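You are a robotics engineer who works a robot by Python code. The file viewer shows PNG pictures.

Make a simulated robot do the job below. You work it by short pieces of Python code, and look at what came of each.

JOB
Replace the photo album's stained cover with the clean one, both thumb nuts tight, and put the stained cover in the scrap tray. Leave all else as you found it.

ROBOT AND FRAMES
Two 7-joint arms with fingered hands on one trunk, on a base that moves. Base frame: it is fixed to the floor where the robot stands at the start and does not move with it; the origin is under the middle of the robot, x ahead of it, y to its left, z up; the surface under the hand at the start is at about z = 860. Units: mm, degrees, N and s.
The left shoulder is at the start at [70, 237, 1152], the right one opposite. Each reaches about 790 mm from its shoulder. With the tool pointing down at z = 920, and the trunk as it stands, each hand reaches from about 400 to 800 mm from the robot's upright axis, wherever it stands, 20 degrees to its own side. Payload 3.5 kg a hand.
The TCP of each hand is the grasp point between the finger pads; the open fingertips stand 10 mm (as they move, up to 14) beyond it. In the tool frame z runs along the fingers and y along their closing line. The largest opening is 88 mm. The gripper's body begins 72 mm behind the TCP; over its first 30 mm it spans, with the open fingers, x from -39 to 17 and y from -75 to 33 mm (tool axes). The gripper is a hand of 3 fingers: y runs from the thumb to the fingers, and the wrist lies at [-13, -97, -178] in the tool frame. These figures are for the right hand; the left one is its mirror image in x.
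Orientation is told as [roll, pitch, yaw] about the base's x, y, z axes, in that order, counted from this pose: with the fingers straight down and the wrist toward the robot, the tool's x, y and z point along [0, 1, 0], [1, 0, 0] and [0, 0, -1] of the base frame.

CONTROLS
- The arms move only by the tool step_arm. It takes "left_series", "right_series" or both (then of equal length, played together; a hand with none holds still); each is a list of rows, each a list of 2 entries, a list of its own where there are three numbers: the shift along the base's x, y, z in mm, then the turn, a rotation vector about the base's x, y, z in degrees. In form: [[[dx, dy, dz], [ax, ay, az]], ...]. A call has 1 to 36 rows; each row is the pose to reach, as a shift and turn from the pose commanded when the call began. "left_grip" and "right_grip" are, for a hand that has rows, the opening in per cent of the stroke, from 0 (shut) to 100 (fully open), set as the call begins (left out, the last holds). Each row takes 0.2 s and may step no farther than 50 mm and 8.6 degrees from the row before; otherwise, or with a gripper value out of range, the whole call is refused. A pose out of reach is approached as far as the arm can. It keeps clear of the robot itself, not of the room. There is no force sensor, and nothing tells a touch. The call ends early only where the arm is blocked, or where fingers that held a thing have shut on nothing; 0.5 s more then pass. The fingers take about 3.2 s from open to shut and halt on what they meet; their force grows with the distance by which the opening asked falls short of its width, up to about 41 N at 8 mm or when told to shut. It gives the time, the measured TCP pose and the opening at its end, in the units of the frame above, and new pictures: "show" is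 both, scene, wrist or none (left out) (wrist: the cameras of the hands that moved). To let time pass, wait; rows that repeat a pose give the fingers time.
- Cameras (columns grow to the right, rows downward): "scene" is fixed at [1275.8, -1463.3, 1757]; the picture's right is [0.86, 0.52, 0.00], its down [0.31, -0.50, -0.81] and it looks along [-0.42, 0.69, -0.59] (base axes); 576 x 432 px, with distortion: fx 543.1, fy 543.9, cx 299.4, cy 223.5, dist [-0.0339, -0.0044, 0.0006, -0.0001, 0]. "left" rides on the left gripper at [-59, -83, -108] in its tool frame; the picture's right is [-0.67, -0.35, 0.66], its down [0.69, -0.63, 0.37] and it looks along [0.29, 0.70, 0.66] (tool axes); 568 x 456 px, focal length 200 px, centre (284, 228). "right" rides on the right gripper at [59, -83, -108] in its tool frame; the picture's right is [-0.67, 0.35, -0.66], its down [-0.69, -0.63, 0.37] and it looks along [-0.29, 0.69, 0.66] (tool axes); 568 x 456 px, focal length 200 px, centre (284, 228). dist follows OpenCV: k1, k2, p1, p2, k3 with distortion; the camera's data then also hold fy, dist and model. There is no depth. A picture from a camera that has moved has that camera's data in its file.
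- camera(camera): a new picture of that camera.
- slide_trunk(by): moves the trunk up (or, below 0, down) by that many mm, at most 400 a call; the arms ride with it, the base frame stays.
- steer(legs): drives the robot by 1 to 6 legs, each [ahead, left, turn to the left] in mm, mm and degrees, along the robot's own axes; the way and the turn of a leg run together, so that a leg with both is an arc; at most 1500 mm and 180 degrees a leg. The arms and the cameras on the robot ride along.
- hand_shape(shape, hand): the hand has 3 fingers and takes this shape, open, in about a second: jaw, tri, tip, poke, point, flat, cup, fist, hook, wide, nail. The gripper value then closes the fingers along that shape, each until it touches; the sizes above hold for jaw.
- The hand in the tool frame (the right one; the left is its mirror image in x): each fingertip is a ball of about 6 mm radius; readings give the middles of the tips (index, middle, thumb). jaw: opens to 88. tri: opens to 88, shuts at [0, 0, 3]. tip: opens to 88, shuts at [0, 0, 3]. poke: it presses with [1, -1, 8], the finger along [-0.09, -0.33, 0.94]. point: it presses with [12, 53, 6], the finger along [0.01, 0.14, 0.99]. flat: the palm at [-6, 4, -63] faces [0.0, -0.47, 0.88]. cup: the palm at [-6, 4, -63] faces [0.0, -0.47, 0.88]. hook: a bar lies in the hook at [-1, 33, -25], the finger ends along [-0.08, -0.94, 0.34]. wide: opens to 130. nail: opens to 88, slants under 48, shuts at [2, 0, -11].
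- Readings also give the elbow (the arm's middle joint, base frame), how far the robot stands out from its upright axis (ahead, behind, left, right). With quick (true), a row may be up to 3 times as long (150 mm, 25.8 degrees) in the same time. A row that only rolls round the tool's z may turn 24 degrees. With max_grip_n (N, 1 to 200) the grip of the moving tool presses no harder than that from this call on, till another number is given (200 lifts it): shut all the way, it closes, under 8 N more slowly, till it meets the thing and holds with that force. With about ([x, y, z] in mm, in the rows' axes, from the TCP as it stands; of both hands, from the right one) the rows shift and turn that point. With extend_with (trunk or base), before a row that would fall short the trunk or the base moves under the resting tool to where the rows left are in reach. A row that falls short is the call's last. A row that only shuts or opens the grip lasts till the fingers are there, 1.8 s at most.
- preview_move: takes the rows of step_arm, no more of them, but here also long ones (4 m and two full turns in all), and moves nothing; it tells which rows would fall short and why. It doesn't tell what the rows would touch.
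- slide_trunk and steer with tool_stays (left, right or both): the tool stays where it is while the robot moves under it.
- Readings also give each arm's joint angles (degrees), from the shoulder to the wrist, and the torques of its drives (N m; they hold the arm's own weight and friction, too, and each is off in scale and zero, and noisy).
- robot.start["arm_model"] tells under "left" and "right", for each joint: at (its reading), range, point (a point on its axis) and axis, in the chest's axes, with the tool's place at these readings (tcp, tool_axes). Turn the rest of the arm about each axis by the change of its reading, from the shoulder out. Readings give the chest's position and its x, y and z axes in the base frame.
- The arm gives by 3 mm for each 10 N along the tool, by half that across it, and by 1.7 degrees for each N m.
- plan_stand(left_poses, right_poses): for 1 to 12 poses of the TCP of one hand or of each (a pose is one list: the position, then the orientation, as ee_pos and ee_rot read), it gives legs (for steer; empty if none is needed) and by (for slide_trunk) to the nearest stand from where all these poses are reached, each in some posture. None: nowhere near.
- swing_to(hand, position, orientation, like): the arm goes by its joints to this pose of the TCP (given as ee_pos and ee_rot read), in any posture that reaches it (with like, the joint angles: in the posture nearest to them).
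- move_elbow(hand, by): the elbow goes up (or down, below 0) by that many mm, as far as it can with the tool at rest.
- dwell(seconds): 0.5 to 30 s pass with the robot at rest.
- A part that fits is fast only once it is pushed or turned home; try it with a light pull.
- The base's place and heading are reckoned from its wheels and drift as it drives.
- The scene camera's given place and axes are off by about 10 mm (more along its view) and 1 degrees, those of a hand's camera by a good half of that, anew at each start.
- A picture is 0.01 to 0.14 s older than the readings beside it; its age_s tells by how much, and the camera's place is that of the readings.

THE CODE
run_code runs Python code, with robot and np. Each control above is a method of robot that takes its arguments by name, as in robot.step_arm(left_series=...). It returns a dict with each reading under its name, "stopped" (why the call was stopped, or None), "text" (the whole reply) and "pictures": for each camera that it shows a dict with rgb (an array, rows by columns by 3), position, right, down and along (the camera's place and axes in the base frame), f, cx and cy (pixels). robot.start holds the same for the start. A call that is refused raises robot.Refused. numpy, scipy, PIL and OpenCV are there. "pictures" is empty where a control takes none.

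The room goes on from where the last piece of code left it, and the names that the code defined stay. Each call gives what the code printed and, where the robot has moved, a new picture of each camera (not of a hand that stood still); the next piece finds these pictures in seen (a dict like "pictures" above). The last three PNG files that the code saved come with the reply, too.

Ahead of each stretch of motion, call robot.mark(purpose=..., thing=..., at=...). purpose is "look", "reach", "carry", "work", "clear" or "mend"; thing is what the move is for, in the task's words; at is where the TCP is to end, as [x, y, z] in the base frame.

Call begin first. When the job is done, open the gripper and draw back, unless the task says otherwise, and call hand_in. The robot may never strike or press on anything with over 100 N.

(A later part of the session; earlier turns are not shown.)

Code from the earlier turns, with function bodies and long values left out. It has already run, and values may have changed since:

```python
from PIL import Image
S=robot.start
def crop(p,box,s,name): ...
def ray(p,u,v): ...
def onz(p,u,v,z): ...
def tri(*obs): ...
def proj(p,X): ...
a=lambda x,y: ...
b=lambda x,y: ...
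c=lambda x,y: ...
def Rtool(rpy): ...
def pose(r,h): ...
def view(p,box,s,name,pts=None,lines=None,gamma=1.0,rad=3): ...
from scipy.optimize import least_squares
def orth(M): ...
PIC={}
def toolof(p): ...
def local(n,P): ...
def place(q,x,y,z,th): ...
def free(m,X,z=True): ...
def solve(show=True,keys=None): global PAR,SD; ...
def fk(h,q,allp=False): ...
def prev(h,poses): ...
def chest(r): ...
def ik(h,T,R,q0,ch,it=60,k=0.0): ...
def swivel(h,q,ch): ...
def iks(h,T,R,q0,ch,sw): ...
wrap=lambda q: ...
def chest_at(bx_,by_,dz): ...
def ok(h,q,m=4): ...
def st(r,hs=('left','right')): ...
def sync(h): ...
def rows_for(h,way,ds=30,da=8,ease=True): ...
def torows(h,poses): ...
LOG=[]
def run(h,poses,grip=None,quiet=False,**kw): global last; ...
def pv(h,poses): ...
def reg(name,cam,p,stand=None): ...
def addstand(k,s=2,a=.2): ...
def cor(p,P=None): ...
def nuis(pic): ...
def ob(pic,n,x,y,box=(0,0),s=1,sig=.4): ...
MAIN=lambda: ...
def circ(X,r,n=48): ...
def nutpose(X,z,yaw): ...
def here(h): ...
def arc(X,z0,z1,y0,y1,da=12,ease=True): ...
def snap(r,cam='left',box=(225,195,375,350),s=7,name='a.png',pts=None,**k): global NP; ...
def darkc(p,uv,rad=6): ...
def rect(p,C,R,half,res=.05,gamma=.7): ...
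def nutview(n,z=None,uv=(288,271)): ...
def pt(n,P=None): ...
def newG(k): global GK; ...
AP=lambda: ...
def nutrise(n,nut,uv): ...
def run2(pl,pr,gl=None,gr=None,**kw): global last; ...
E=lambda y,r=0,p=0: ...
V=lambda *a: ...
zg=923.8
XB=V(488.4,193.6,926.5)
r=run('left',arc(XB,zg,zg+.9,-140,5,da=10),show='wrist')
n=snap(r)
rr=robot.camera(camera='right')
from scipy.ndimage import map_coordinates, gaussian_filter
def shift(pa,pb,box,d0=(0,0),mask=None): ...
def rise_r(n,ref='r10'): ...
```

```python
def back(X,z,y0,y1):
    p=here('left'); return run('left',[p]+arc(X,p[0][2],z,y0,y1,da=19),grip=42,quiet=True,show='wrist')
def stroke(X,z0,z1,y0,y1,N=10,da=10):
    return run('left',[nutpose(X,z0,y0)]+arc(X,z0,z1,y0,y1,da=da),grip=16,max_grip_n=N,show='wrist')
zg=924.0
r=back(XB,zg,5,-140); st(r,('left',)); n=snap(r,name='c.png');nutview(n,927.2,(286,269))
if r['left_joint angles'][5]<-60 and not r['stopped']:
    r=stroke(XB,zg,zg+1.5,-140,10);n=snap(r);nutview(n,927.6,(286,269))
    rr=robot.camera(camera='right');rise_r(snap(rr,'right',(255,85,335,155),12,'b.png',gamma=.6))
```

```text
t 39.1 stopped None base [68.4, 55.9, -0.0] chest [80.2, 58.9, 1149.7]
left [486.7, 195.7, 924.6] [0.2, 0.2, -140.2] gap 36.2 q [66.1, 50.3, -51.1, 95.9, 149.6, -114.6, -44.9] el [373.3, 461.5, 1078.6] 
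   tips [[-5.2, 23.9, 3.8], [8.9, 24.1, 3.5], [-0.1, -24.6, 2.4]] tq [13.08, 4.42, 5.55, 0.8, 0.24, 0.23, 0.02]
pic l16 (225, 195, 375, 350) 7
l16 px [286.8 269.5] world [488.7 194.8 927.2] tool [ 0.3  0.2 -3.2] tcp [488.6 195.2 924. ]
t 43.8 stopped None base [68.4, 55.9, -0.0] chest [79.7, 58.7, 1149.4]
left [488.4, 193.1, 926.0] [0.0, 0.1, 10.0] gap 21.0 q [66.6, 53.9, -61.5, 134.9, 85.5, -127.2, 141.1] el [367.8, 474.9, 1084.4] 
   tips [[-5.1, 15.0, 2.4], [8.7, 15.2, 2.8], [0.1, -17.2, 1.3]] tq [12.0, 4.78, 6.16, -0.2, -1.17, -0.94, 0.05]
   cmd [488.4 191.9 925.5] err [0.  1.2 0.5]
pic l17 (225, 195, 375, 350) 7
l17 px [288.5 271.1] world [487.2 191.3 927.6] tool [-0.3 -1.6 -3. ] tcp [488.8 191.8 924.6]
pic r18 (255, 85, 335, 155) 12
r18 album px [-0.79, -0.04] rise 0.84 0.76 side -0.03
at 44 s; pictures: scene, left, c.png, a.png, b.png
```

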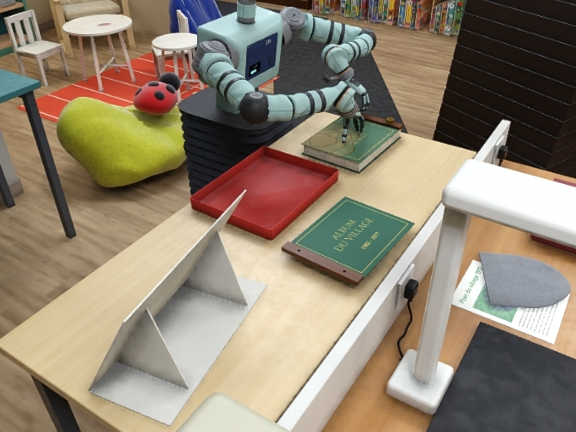

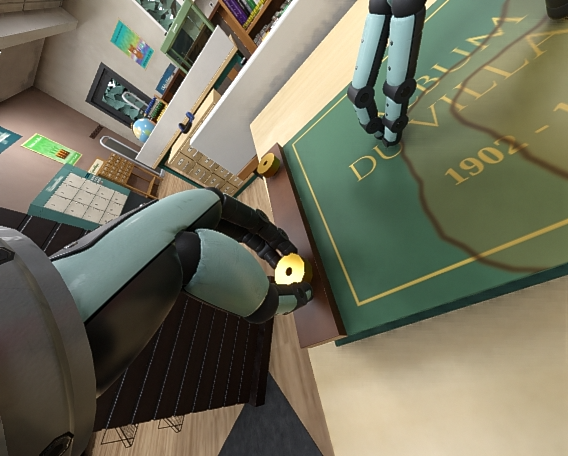

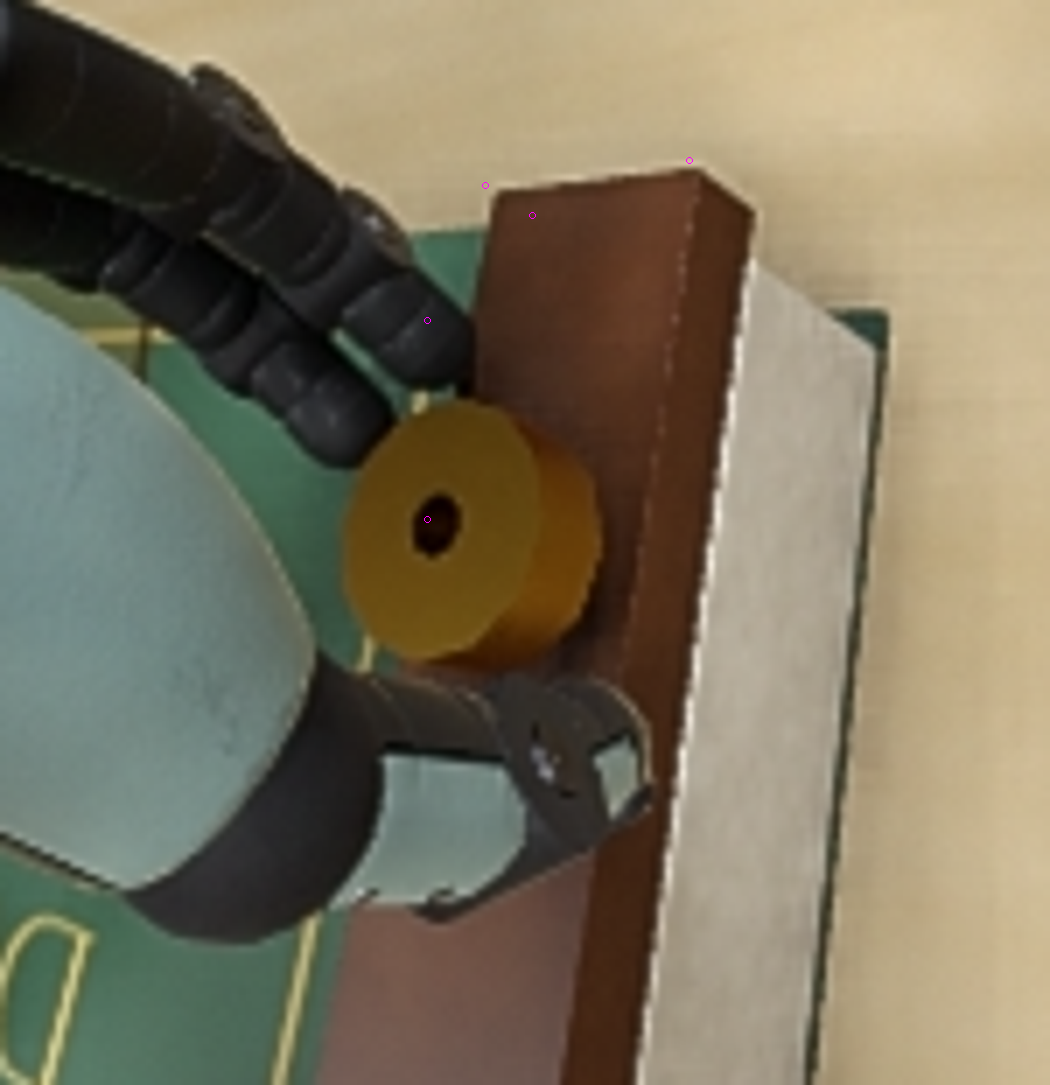

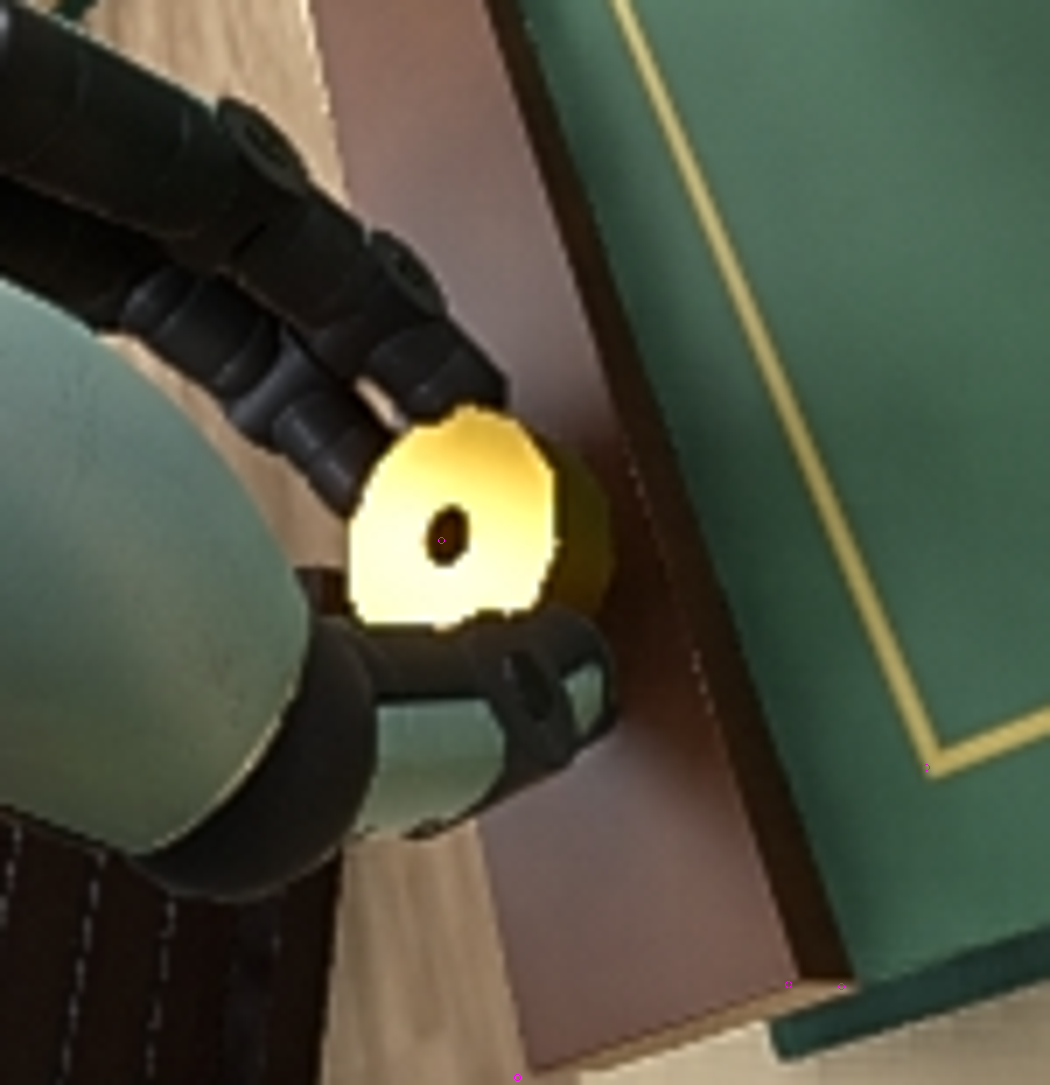

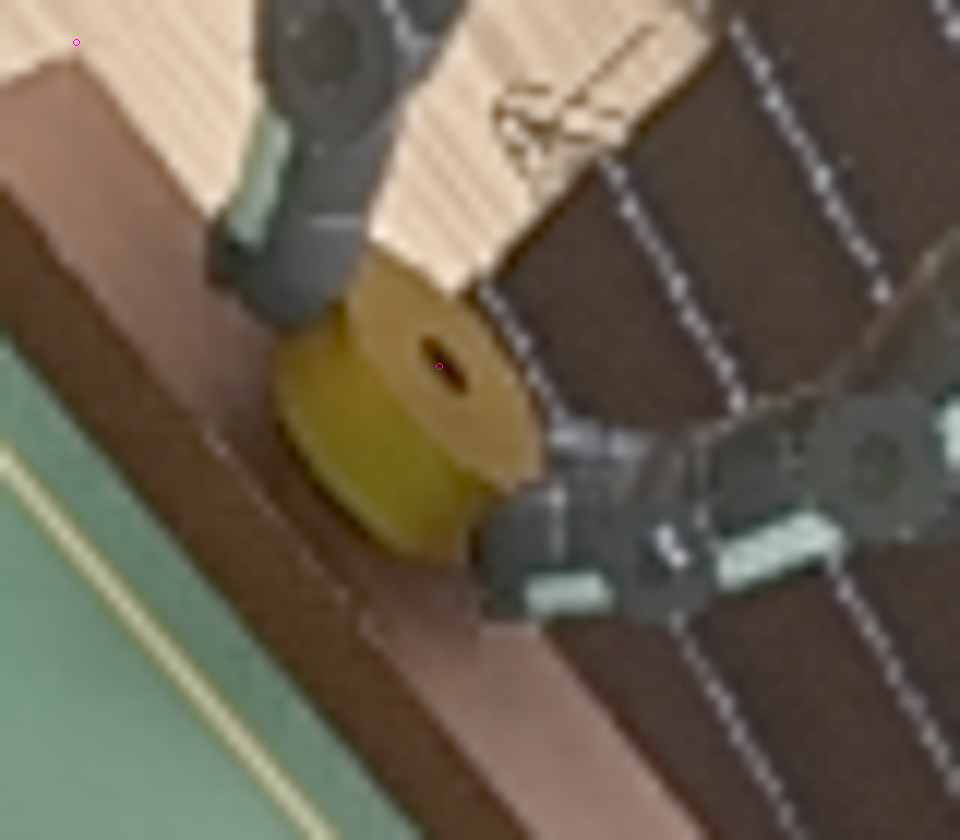

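```python
def geo(r,h):
    ch=chest(r); t,R,pts,axs=fk(h,r[h+'_joint angles'],True)
    return (ch[0]+ch[1]@t)/1e3,ch[1]@R,(ch[0]+pts@ch[1].T)/1e3,axs@ch[1].T
def gbasis(r,h):
    t,R,P,A=geo(r,h); g=V(0,0,-9.81)
    ms=[(P[2],2),(P[3],3),(P[4],4),(P[5],5),(P[6],6),(t,7)]
    return np.array([[A[j]@np.cross(X-P[j],g) if j<k else 0 for X,k in ms] for j in range(7)])
FREE=[(S,'left'),(S,'right')]+[(r_,h) for h,c_,r_ in LOG if h=='left' and r_['left_finger_gap']>33]
def fitg():
    global GM
    A=np.vstack([gbasis(r,h) for r,h in FREE]);b_=np.concatenate([r[h+'_joint torques'] for r,h in FREE]);w=np.tile(1/V(.5,.5,.4,.3,.08,.08,.2),len(FREE))
    GM=np.linalg.lstsq(A*w[:,None],b_*w,rcond=None)[0]; print(GM,(A@GM-b_).reshape(-1,7).std(0).round(2).tolist())
fitg()
def force(r,h):
    t,R,P,A=geo(r,h); tau=np.array(r[h+'_joint torques'])-gbasis(r,h)@GM-(V(0,0,0,0,0,0,.36) if h=='right' else 0)
    J=np.cross(A,t-P); w=1/V(.5,.5,.4,.3,.08,.08,.05)
    F=-np.linalg.lstsq(J*w[:,None],tau*w,rcond=None)[0]; res=tau+J@F
    print('F on hand',F,'tool',R.T@F,'Mz',round(-res[6]/A[6][2],2)); return F
for h,c_,r_ in LOG: print(h,r_['time_s'],r_[h+'_finger_gap'],end=' ');force(r_,h)
```

```text
[-4.2 -2.   1.4 -2.3  0.5 -0.6] [0.46, 0.51, 0.15, 0.21, 0.05, 0.06, 0.12]
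left 5.4 44.9 F on hand [-0.3 -0.1 -0.1] tool [-0.3  0.1  0.1] Mz 0.04
left 7.4 44.9 F on hand [-0.9  1.5  0.8] tool [-1.7 -0.4 -0.8] Mz 0.0
left 8.6 35.7 F on hand [-0.3  0.1 -0. ] tool [-0.3  0.2  0. ] Mz 0.0
left 9.9 17.3 F on hand [1.2 5.  0.2] tool [-2.7 -4.4 -0.2] Mz 0.04
left 11.7 18.1 F on hand [-6.6  1.9 -1. ] tool [-6.4 -2.5  1. ] Mz 0.02
left 15.7 15.4 F on hand [ 1.5 -1.2  0.8] tool [-1.9  0.2 -0.8] Mz 0.06
left 19.7 39.7 F on hand [-0.3  0.4 -0.1] tool [-0.5  0.   0.1] Mz 0.02
left 26.3 39.7 F on hand [0.  0.1 0.4] tool [ 0.  -0.1 -0.4] Mz 0.12
right 26.3 87.3 F on hand [-1.4  0.   7.5] tool [ 1.4  0.  -7.5] Mz -0.07
left 31.2 39.7 F on hand [-0.4  0.5  0.9] tool [-0.7 -0.1 -0.9] Mz 0.06
left 32.1 26.2 F on hand [-0.6 -0.1 -0.8] tool [-0.3  0.5  0.8] Mz 0.03
left 35.8 22.2 F on hand [-1.5 -2.3 -2.5] tool [-2.2 -1.7  2.5] Mz -0.03
left 39.1 36.2 F on hand [-0.9  0.6  0.6] tool [-1.   0.3 -0.6] Mz -0.02
left 43.8 21.0 F on hand [-3.6 -1.9 -2.2] tool [-1.2 -3.9  2.2] Mz 0.02
at 44 s; pictures: none, as the robot has not moved
```

```python
XB=V(488.0,193.3,926.5);NC=V(1.5,0,0)
def rise_r(n,ref='r10'):
    d0=shift(PIC[ref],PIC[n],(238,92,263,125)); c0=darkc(PIC[ref],(292,115),3);c1=darkc(PIC[n],c0+d0+[.7,-.6],3)
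    p=cor(PIC[ref]);J=(proj(p,XB+[0,0,1])-proj(p,XB))[0];d=c1-c0-d0
    print(n,'album px',d0.round(2).tolist(),'rise',round(d@J/(J@J),2),'side',round((d[0]*J[1]-d[1]*J[0])/(J@J),2)); return d@J/(J@J)
zg=924.4
r=back(XB,zg,10,-140); print(r['left_joint angles'])
if r['left_joint angles'][5]<-60 and not r['stopped']:
    r=stroke(XB,zg,zg+1.9,-140,10);force(r,'left');n=snap(r);nutview(n,928,(286,269))
    rr=robot.camera(camera='right');rise_r(snap(rr,'right',(255,85,335,155),12,'b.png',gamma=.6))
```

```text
[66.9, 50.7, -52.1, 96.0, 149.8, -113.8, -45.1]
t 51.9 stopped None base [68.4, 55.9, -0.0] chest [79.3, 57.8, 1147.9]
left [488.4, 192.6, 926.6] [-0.3, 0.0, 10.1] gap 21.9 q [67.8, 54.6, -62.7, 135.3, 85.2, -125.9, 141.5] el [369.0, 472.9, 1088.3] 
   tips [[-6.4, 15.1, 2.7], [9.4, 16.3, 3.0], [1.4, -16.4, 2.0]] tq [12.38, 5.17, 6.21, -0.23, -1.12, -1.19, 0.0]
   cmd [488.3 191.8 926.3] err [0.1 0.8 0.3]
F on hand [-2.6 -3.6 -3.8] tool [-3.1 -3.2  3.8] Mz 0.02
pic l19 (225, 195, 375, 350) 7
l19 px [287.9 270.8] world [487.5 192.8 928. ] tool [ 0.7 -0.3 -2. ] tcp [487.9 192.2 926. ]
pic r20 (255, 85, 335, 155) 12
r20 album px [-0.82, -0.08] rise 1.11 side 0.01
at 52 s; pictures: scene, a.png, b.png
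```

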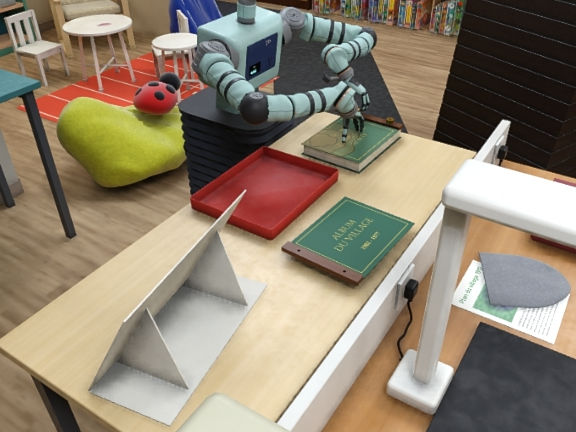

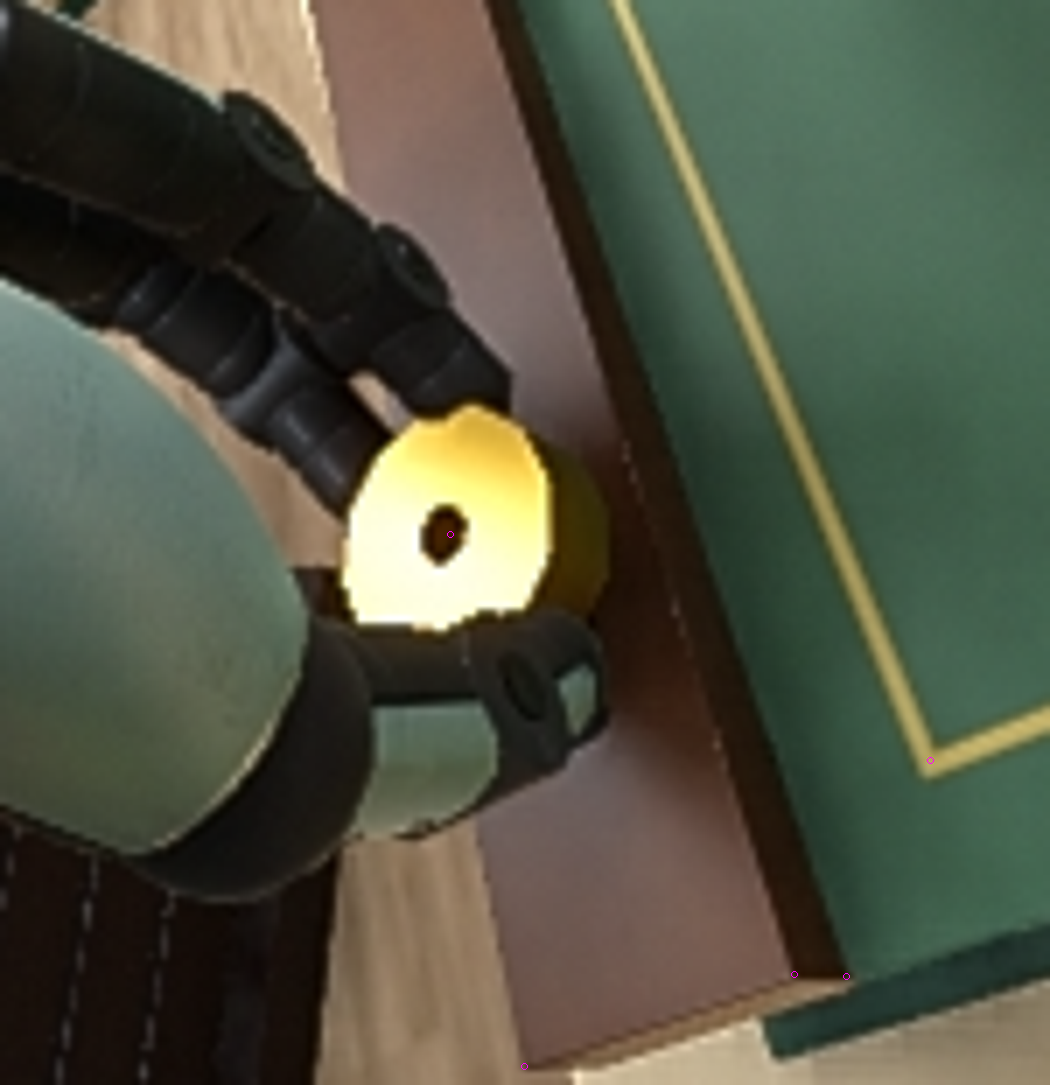

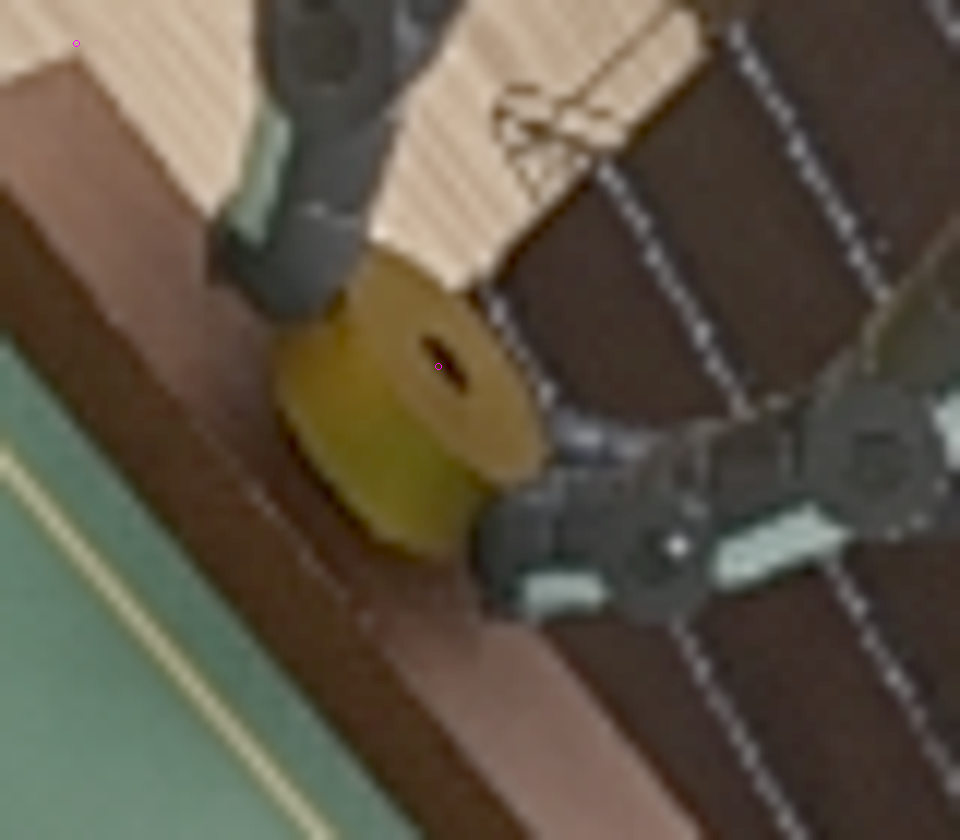

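```python
XB=V(487.9,193.1,926.5);NC=V(1.8,0.2,0)
prev_r=1.15
for k in range(3):
    zg+=.42
    r=back(XB,zg,10,-140); print(r['left_joint angles'])
    if r['left_joint angles'][5]>-60 or r['stopped']: break
    r=stroke(XB,zg,zg+1.9,-140,10);F=force(r,'left');n=snap(r);nutview(n,zg+3.6,(286,269))
    rr=robot.camera(camera='right');ri=rise_r(snap(rr,'right',(255,85,335,155),12,'b.png',gamma=.6))
    if r['stopped'] or ri-prev_r>.85 or ri-prev_r<.12 or F[2]>-1.6: break
    prev_r=ri
print(k,zg)
```

```text
[67.2, 50.9, -52.8, 95.9, 150.0, -113.2, -45.8]
t 59.7 stopped None base [68.3, 56.0, -0.0] chest [78.9, 57.7, 1149.1]
left [487.6, 191.7, 926.8] [-0.2, 0.2, 10.0] gap 20.6 q [68.6, 54.8, -63.7, 135.1, 84.9, -125.0, 141.3] el [373.9, 473.8, 1092.0] 
   tips [[-5.6, 15.7, 2.7], [9.3, 15.9, 2.8], [-0.7, -16.7, 2.2]] tq [12.08, 4.27, 6.37, 0.2, -0.86, -0.62, -0.02]
   cmd [488.  191.3 926.7] err [-0.4  0.4  0.1]
F on hand [-1.5 -1.1 -2.9] tool [-0.8 -1.7  2.9] Mz 0.1
pic l21 (225, 195, 375, 350) 7
l21 px [287.9 271.1] world [487.4 193.5 928.4] tool [ 0.6 -0.6 -2.1] tcp [488.1 193.  926.3]
pic r22 (255, 85, 335, 155) 12
r22 album px [-1.0, -0.08] rise 1.66 side -0.04
[67.8, 51.5, -53.8, 96.1, 149.8, -111.9, -46.7]
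t 67.9 stopped None base [68.4, 55.9, -0.0] chest [79.0, 57.8, 1148.9]
left [487.9, 191.8, 925.9] [-0.3, 0.1, 10.1] gap 21.9 q [69.8, 55.3, -64.9, 135.3, 84.9, -124.0, 141.8] el [371.8, 475.0, 1099.0] 
   tips [[-5.2, 17.2, 2.8], [9.8, 16.9, 2.8], [0.6, -16.2, 1.6]] tq [11.9, 5.89, 6.77, -0.07, -1.21, -1.02, 0.04]
   cmd [488.  191.3 927.1] err [-0.1  0.5 -1.2]
F on hand [-2.8 -2.6 -4. ] tool [-2.1 -3.3  4. ] Mz 0.01
pic l23 (225, 195, 375, 350) 7
l23 px [287.4 270.4] world [487.8 193.4 928.8] tool [ 1.3  0.8 -1.2] tcp [487.2 192.  927.7]
pic r24 (255, 85, 335, 155) 12
r24 album px [-1.19, 0.0] rise 2.03 side -0.14
[68.8, 52.0, -55.2, 96.3, 149.9, -110.5, -47.6]
t 75.6 stopped None base [68.4, 55.9, -0.0] chest [78.4, 57.6, 1149.8]
left [487.5, 192.7, 926.8] [-0.4, 0.1, 10.2] gap 20.9 q [70.8, 55.7, -65.9, 135.3, 84.6, -122.8, 141.8] el [373.6, 477.6, 1103.1] 
   tips [[-4.9, 16.4, 3.1], [9.5, 15.7, 3.7], [-0.3, -16.6, 3.2]] tq [12.51, 4.68, 6.57, -0.64, -1.28, -1.01, 0.07]
   cmd [488.  191.3 927.6] err [-0.5  1.4 -0.8]
F on hand [-4.1 -1.7 -2.9] tool [-1.  -4.3  2.9] Mz 0.01
pic l25 (225, 195, 375, 350) 7
l25 px [287.5 270.8] world [487.9 193.2 929.3] tool [ 1.6  0.7 -0.9] tcp [487.5 191.5 928.4]
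pic r26 (255, 85, 335, 155) 12
r26 album px [-0.96, 0.06] rise 2.47 side -0.02
2 925.6599999999999
at 76 s; pictures: scene, a.png, b.png
```

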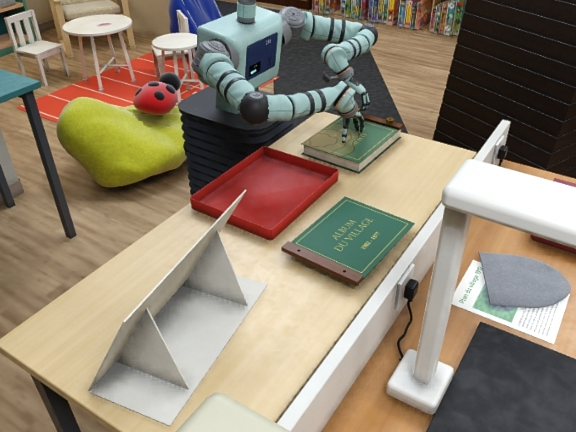

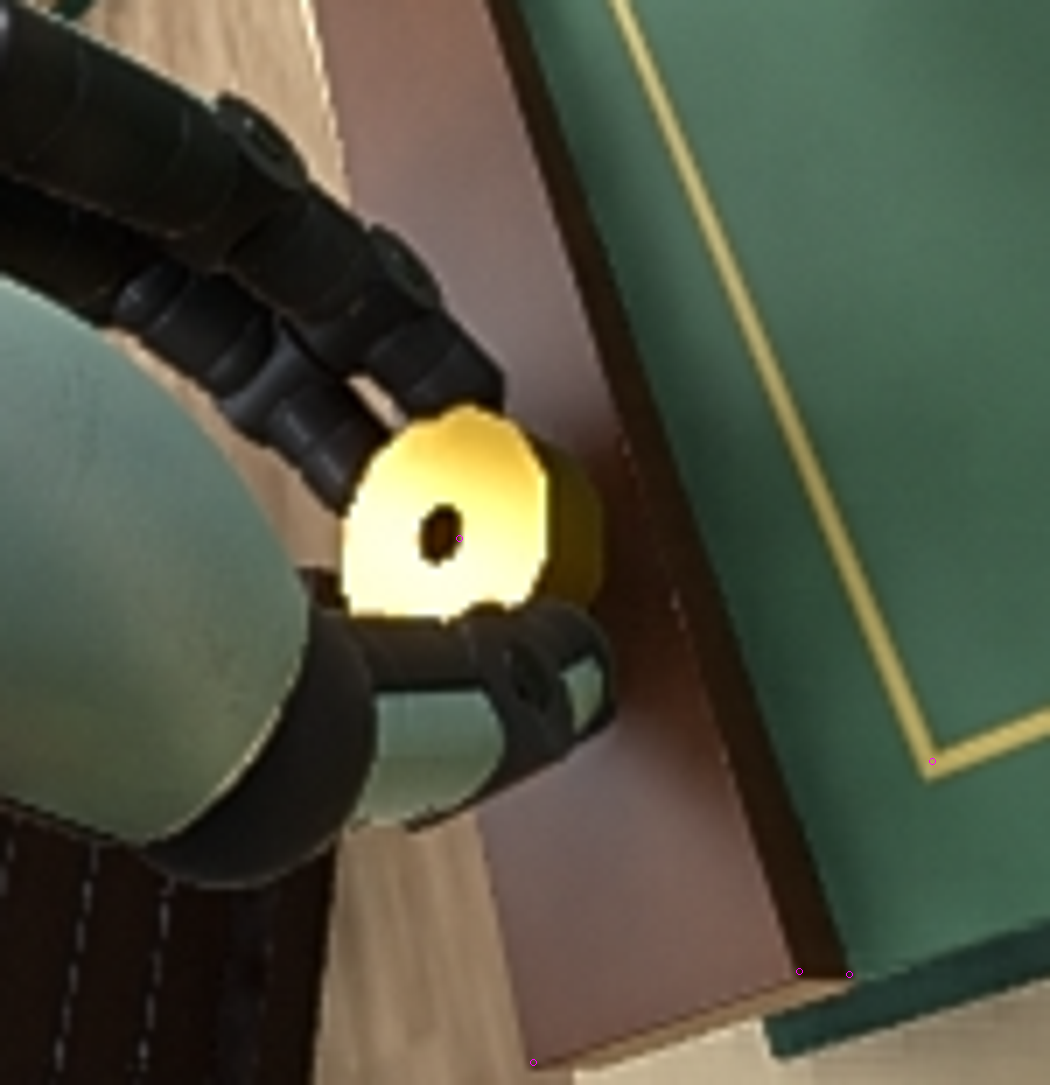

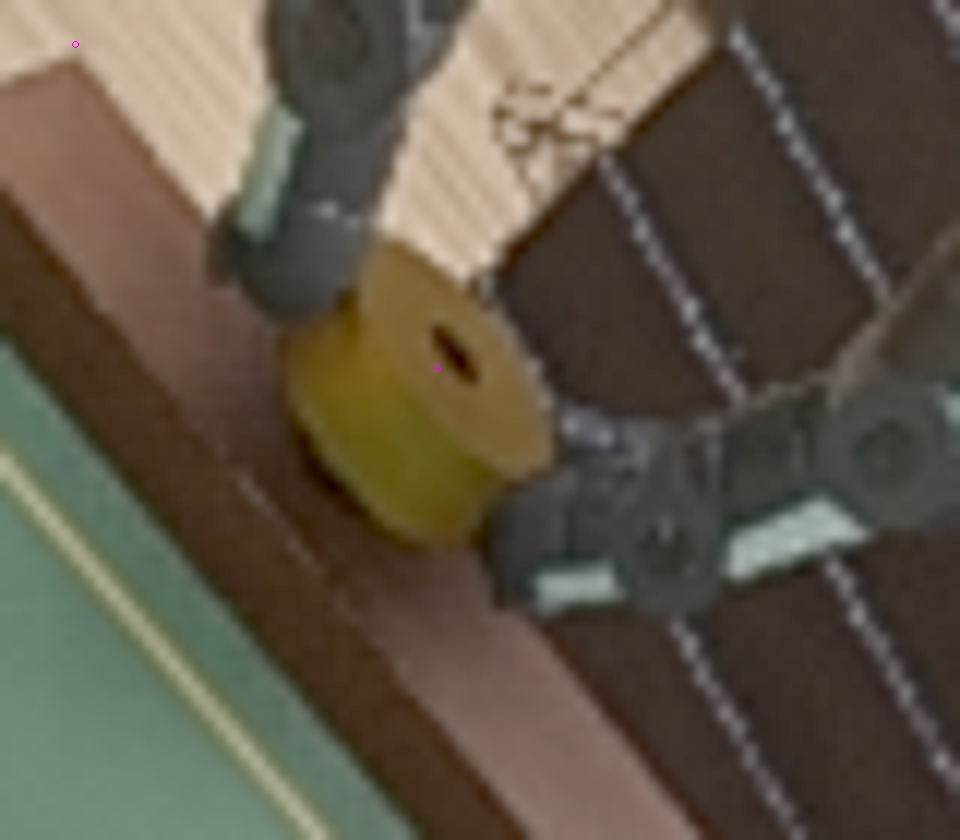

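```python
prev_r=2.47; ya=10; TOT=1035
for k in range(3):
    zg+=.45
    r=back(XB,zg,ya,-152); print(r['left_joint angles'])
    if r['left_joint angles'][5]>-60 or r['stopped']: break
    ya=18
    r=stroke(XB,zg,zg+2.1,-152,ya,da=11.5);TOT+=170;F=force(r,'left');n=snap(r);nutview(n,zg+3.6,(286,269))
    rr=robot.camera(camera='right');ri=rise_r(snap(rr,'right',(255,85,335,155),12,'b.png',gamma=.6))
    if r['stopped'] or ri-prev_r>.9 or ri-prev_r<.12 or F[2]>-1.6: break
    prev_r=ri
print(k,zg,TOT)
```

```text
[72.4, 49.5, -58.9, 92.9, 155.6, -119.0, -53.1]
t 83.5 stopped None base [68.4, 56.0, -0.0] chest [79.9, 58.7, 1149.1]
left [488.5, 192.2, 927.9] [-0.3, 0.1, 18.0] gap 19.4 q [75.8, 54.2, -70.6, 134.0, 91.0, -128.4, 155.3] el [385.3, 462.1, 1117.6] 
   tips [[-5.3, 15.6, 3.0], [9.4, 16.5, 2.9], [0.1, -16.5, 3.5]] tq [11.59, 4.88, 5.43, -0.02, -0.7, -1.03, -0.11]
   cmd [488.3 191.3 928.2] err [ 0.2  0.9 -0.3]
F on hand [-0.9 -4.1 -2.8] tool [-3.6 -2.1  2.8] Mz 0.11
pic l27 (225, 195, 375, 350) 7
l27 px [287.5 270.9] world [487.2 192.3 929.7] tool [ 0.3 -1.1 -3.2] tcp [488.3 192.3 926.5]
pic r28 (255, 85, 335, 155) 12
r28 album px [-1.01, -0.06] rise 2.79 side -0.16
[72.5, 49.7, -59.1, 92.8, 155.8, -118.6, -53.7]
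t 91.7 stopped None base [68.4, 56.0, -0.0] chest [79.8, 57.5, 1150.0]
left [488.9, 191.7, 928.8] [-0.2, 0.2, 17.8] gap 18.3 q [76.2, 54.4, -71.2, 133.8, 90.6, -127.3, 154.7] el [386.8, 466.0, 1120.3] 
   tips [[-6.1, 14.3, 2.0], [8.9, 15.4, 3.2], [-0.4, -17.7, 3.6]] tq [11.75, 4.22, 5.49, 0.31, -0.5, -0.81, -0.01]
   cmd [488.3 191.3 928.7] err [0.6 0.4 0.1]
F on hand [ 0.1 -2.8 -2.9] tool [-2.7 -0.8  2.9] Mz 0.0
pic l29 (225, 195, 375, 350) 7
l29 px [288.  271.9] world [487.2 193.3 930.2] tool [ 0.7 -1.3 -2.3] tcp [488.7 192.9 927.9]
pic r30 (255, 85, 335, 155) 12
r30 album px [-0.54, 0.13] rise 3.32 side -0.16
[73.2, 50.2, -59.6, 93.2, 155.6, -117.7, -53.9]
t 99.8 stopped None base [68.3, 56.0, -0.0] chest [79.3, 59.7, 1148.5]
left [488.7, 192.9, 929.8] [-0.2, 0.5, 18.1] gap 20.1 q [77.2, 54.7, -71.4, 133.8, 91.6, -127.4, 155.2] el [385.5, 461.6, 1126.7] 
   tips [[-4.3, 15.1, 2.9], [9.3, 14.9, 3.0], [-1.5, -17.9, 2.3]] tq [11.28, 4.2, 5.42, 0.59, -0.34, -0.19, -0.05]
   cmd [488.3 191.3 929.1] err [0.4 1.6 0.7]
F on hand [ 0.5 -0.2 -0.9] tool [-0.4  0.4  0.9] Mz 0.1
pic l31 (225, 195, 375, 350) 7
l31 px [287.5 271.2] world [488.7 195.4 930.6] tool [2.5 1.5 0.5] tcp [488.  192.6 931.2]
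pic r32 (255, 85, 335, 155) 12
r32 album px [-0.88, 0.67] rise 4.22 side -3.21
2 927.01 1545
at 100 s; pictures: scene, left, a.png, b.png
```

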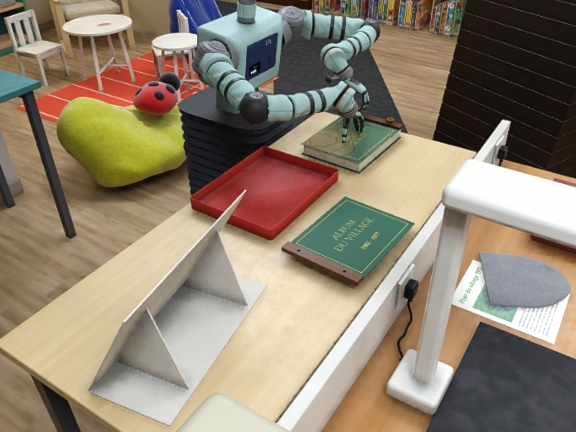

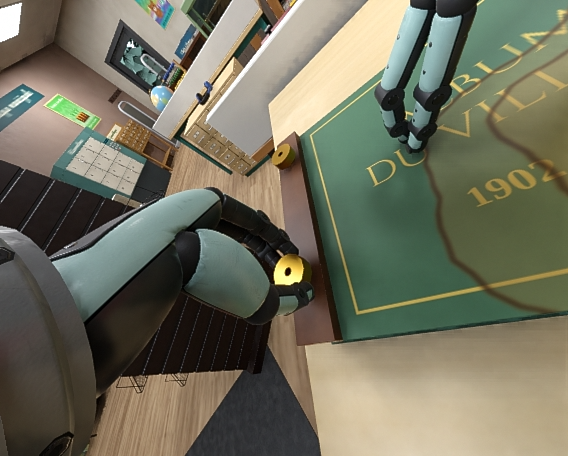

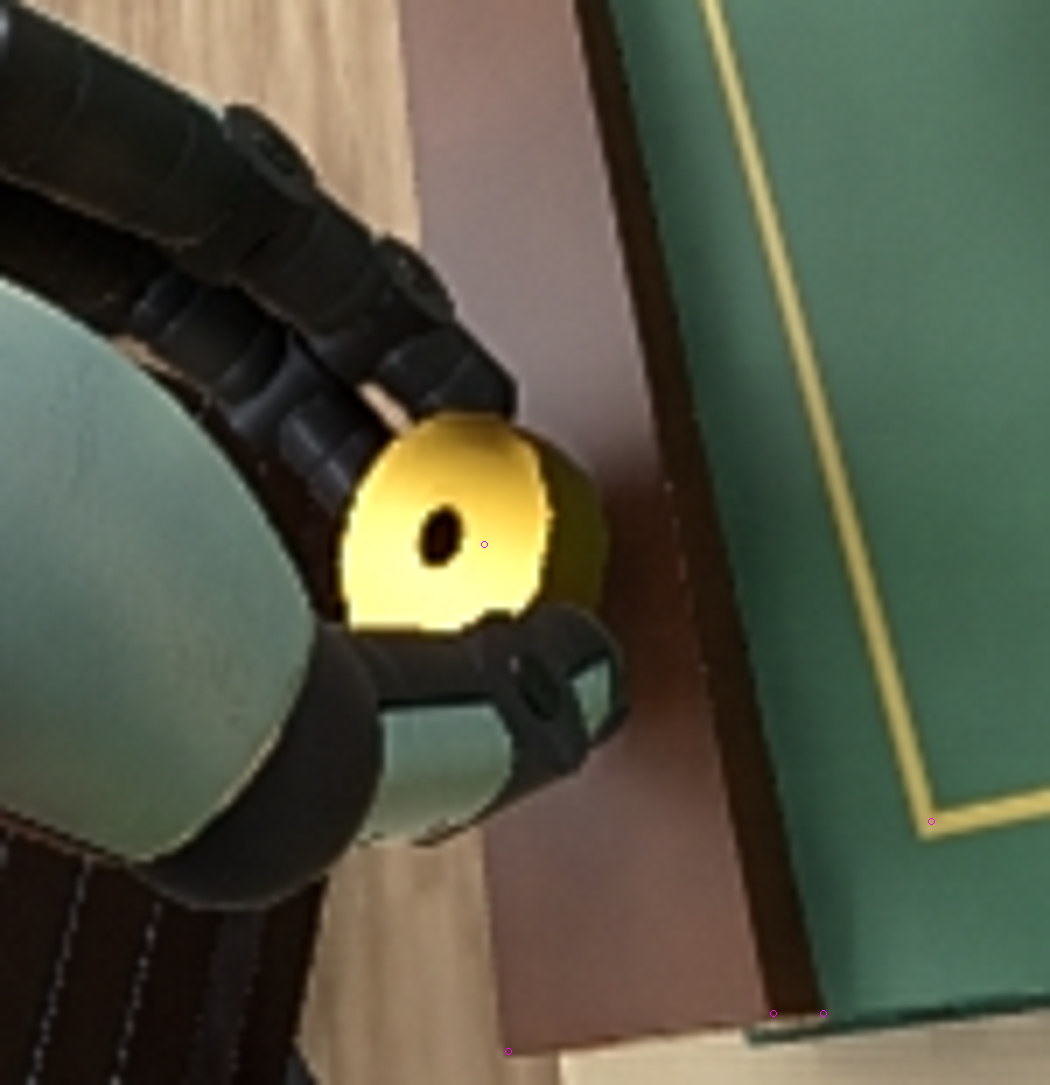

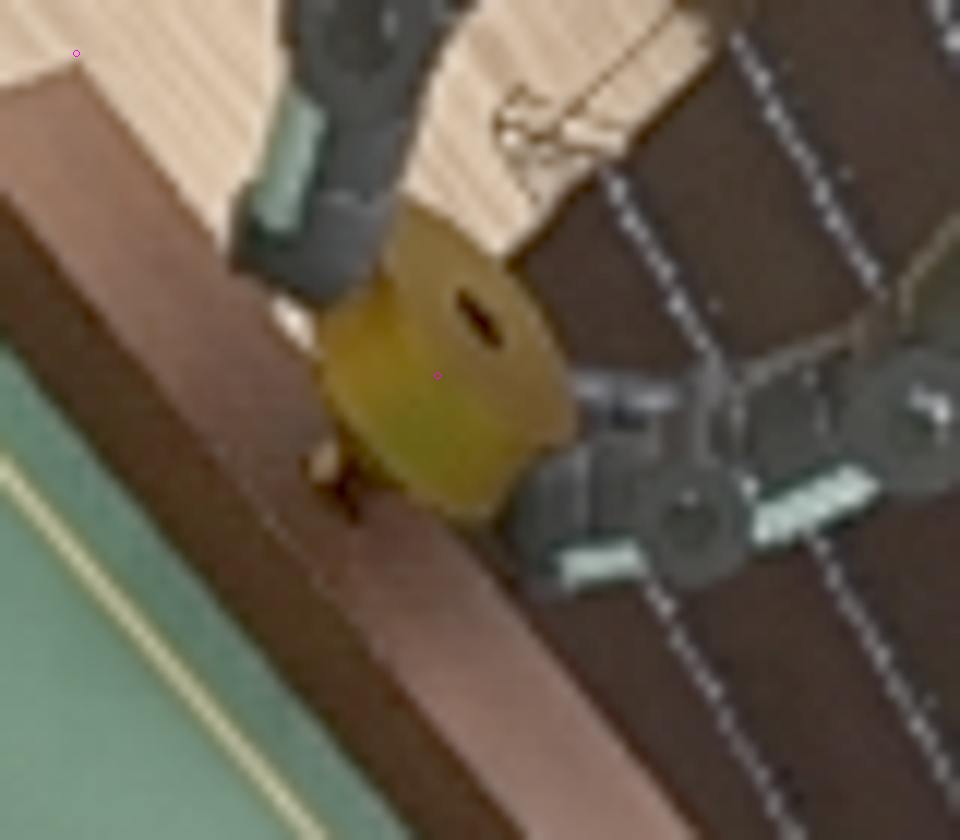

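```python
print(PAR['zt'])
robot.mark(purpose='carry',thing='near thumb nut',at=[735,165,874])
p0,e0=here('left')
XP=V(735,165,877)
ps=[(p0+V(0,0,5),e0),(p0+V(1,0,16),E(16)),(p0+V(12,0,32),E(11)),(V(532,189,972),E(4)),(V(574,185,976),E(-4)),(V(618,180,976),E(-12)),(V(660,175,970),E(-20)),(V(696,170,955),E(-28)),(V(722,166,930),E(-35)),nutpose(XP,902,-40),nutpose(XP,884,-40),nutpose(XP,877,-40),nutpose(XP,874.5,-40)]
print(pv('left',ps))
r=run('left',ps,show='wrist');force(r,'left');n=snap(r);nutview(n,877,(287,271))
rr=robot.camera(camera='right');snap(rr,'right',(235,85,315,155),12,'b.png',gamma=.6)
```

```text
863.5640574664698
every row is in reach
t 102.9 stopped None base [68.4, 55.9, -0.0] chest [80.9, 58.8, 1149.1]
left [733.0, 165.8, 874.8] [-0.2, 0.4, -39.9] gap 19.3 q [70.0, 31.3, -46.0, 58.4, 85.0, -67.1, 10.2] el [409.4, 370.4, 1050.5] 
   tips [[-5.2, 15.0, 3.7], [9.3, 14.9, 3.0], [-1.5, -17.9, 2.3]] tq [15.75, 5.04, 4.76, 2.46, 0.13, 0.37, 0.05]
   cmd [733.7 163.7 874.5] err [-0.7  2.1  0.3]
F on hand [-0.2  0.1  0.2] tool [-0.1 -0.2 -0.2] Mz -0.01
pic l33 (225, 195, 375, 350) 7
l33 px [287.2 271.5] world [733.2 166.2 877. ] tool [ 1.3 -0.4 -2. ] tcp [732.6 164.9 875. ]
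pic r34 (235, 85, 315, 155) 12
at 103 s; pictures: scene, left, a.png, b.png
```

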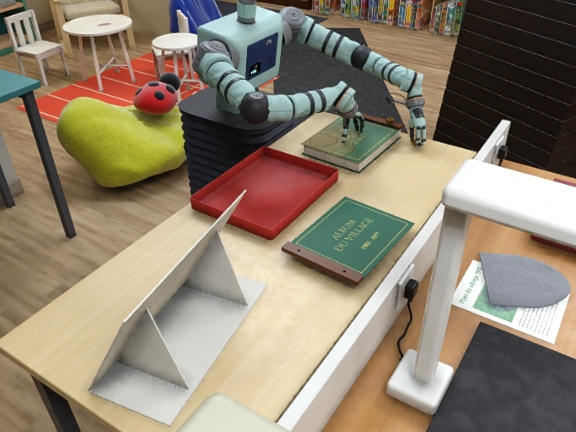

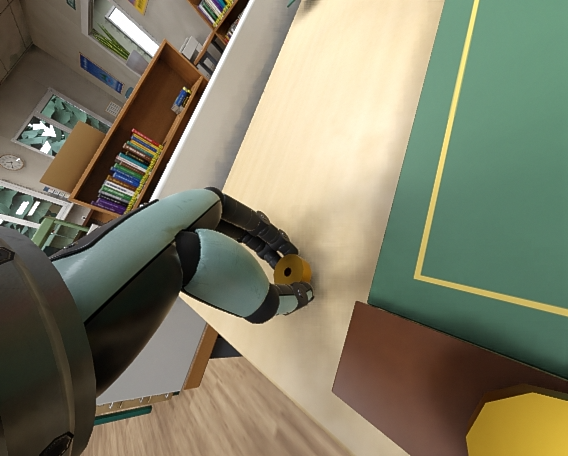

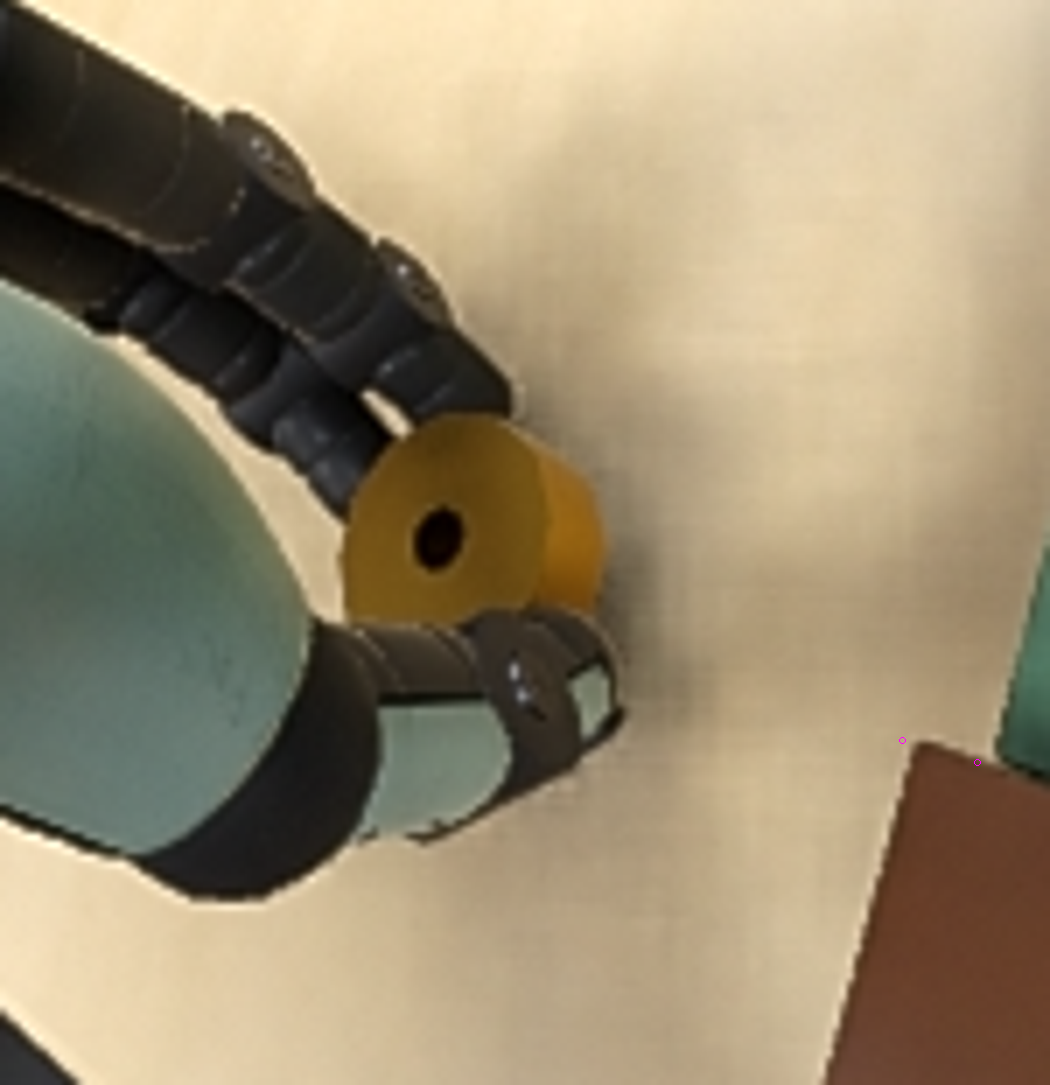

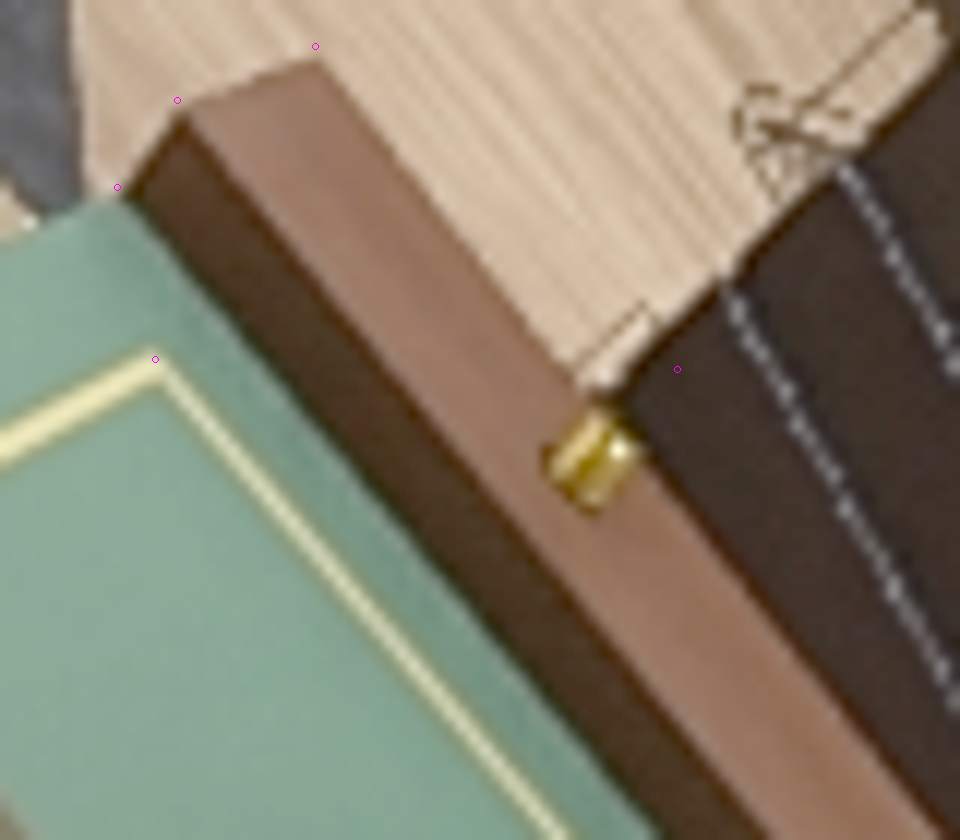

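```python
r=run('left',[nutpose(XP,872.4,-40)],show='wrist');F=force(r,'left');n=snap(r);nutview(n,875,(287,271));
```

```text
t 103.6 stopped None base [68.4, 55.9, -0.0] chest [80.7, 58.7, 1149.1]
left [733.5, 164.8, 873.1] [-0.3, 0.4, -39.9] gap 19.3 q [69.8, 31.1, -46.0, 58.1, 84.9, -66.8, 10.0] el [409.9, 369.2, 1050.8] 
   tips [[-5.2, 15.0, 3.7], [9.3, 14.9, 3.0], [-1.5, -17.9, 2.3]] tq [15.58, 5.07, 4.73, 2.69, 0.1, 0.44, -0.03]
   cmd [733.7 163.7 872.4] err [-0.2  1.1  0.7]
F on hand [-0.8  0.3  0.5] tool [-0.3 -0.8 -0.5] Mz 0.08
pic l35 (225, 195, 375, 350) 7
l35 px [287.2 271.5] world [733.  166.7 875. ] tool [ 0.8 -1.  -2.9] tcp [733.2 165.4 872.1]
at 104 s; pictures: scene, a.png
```

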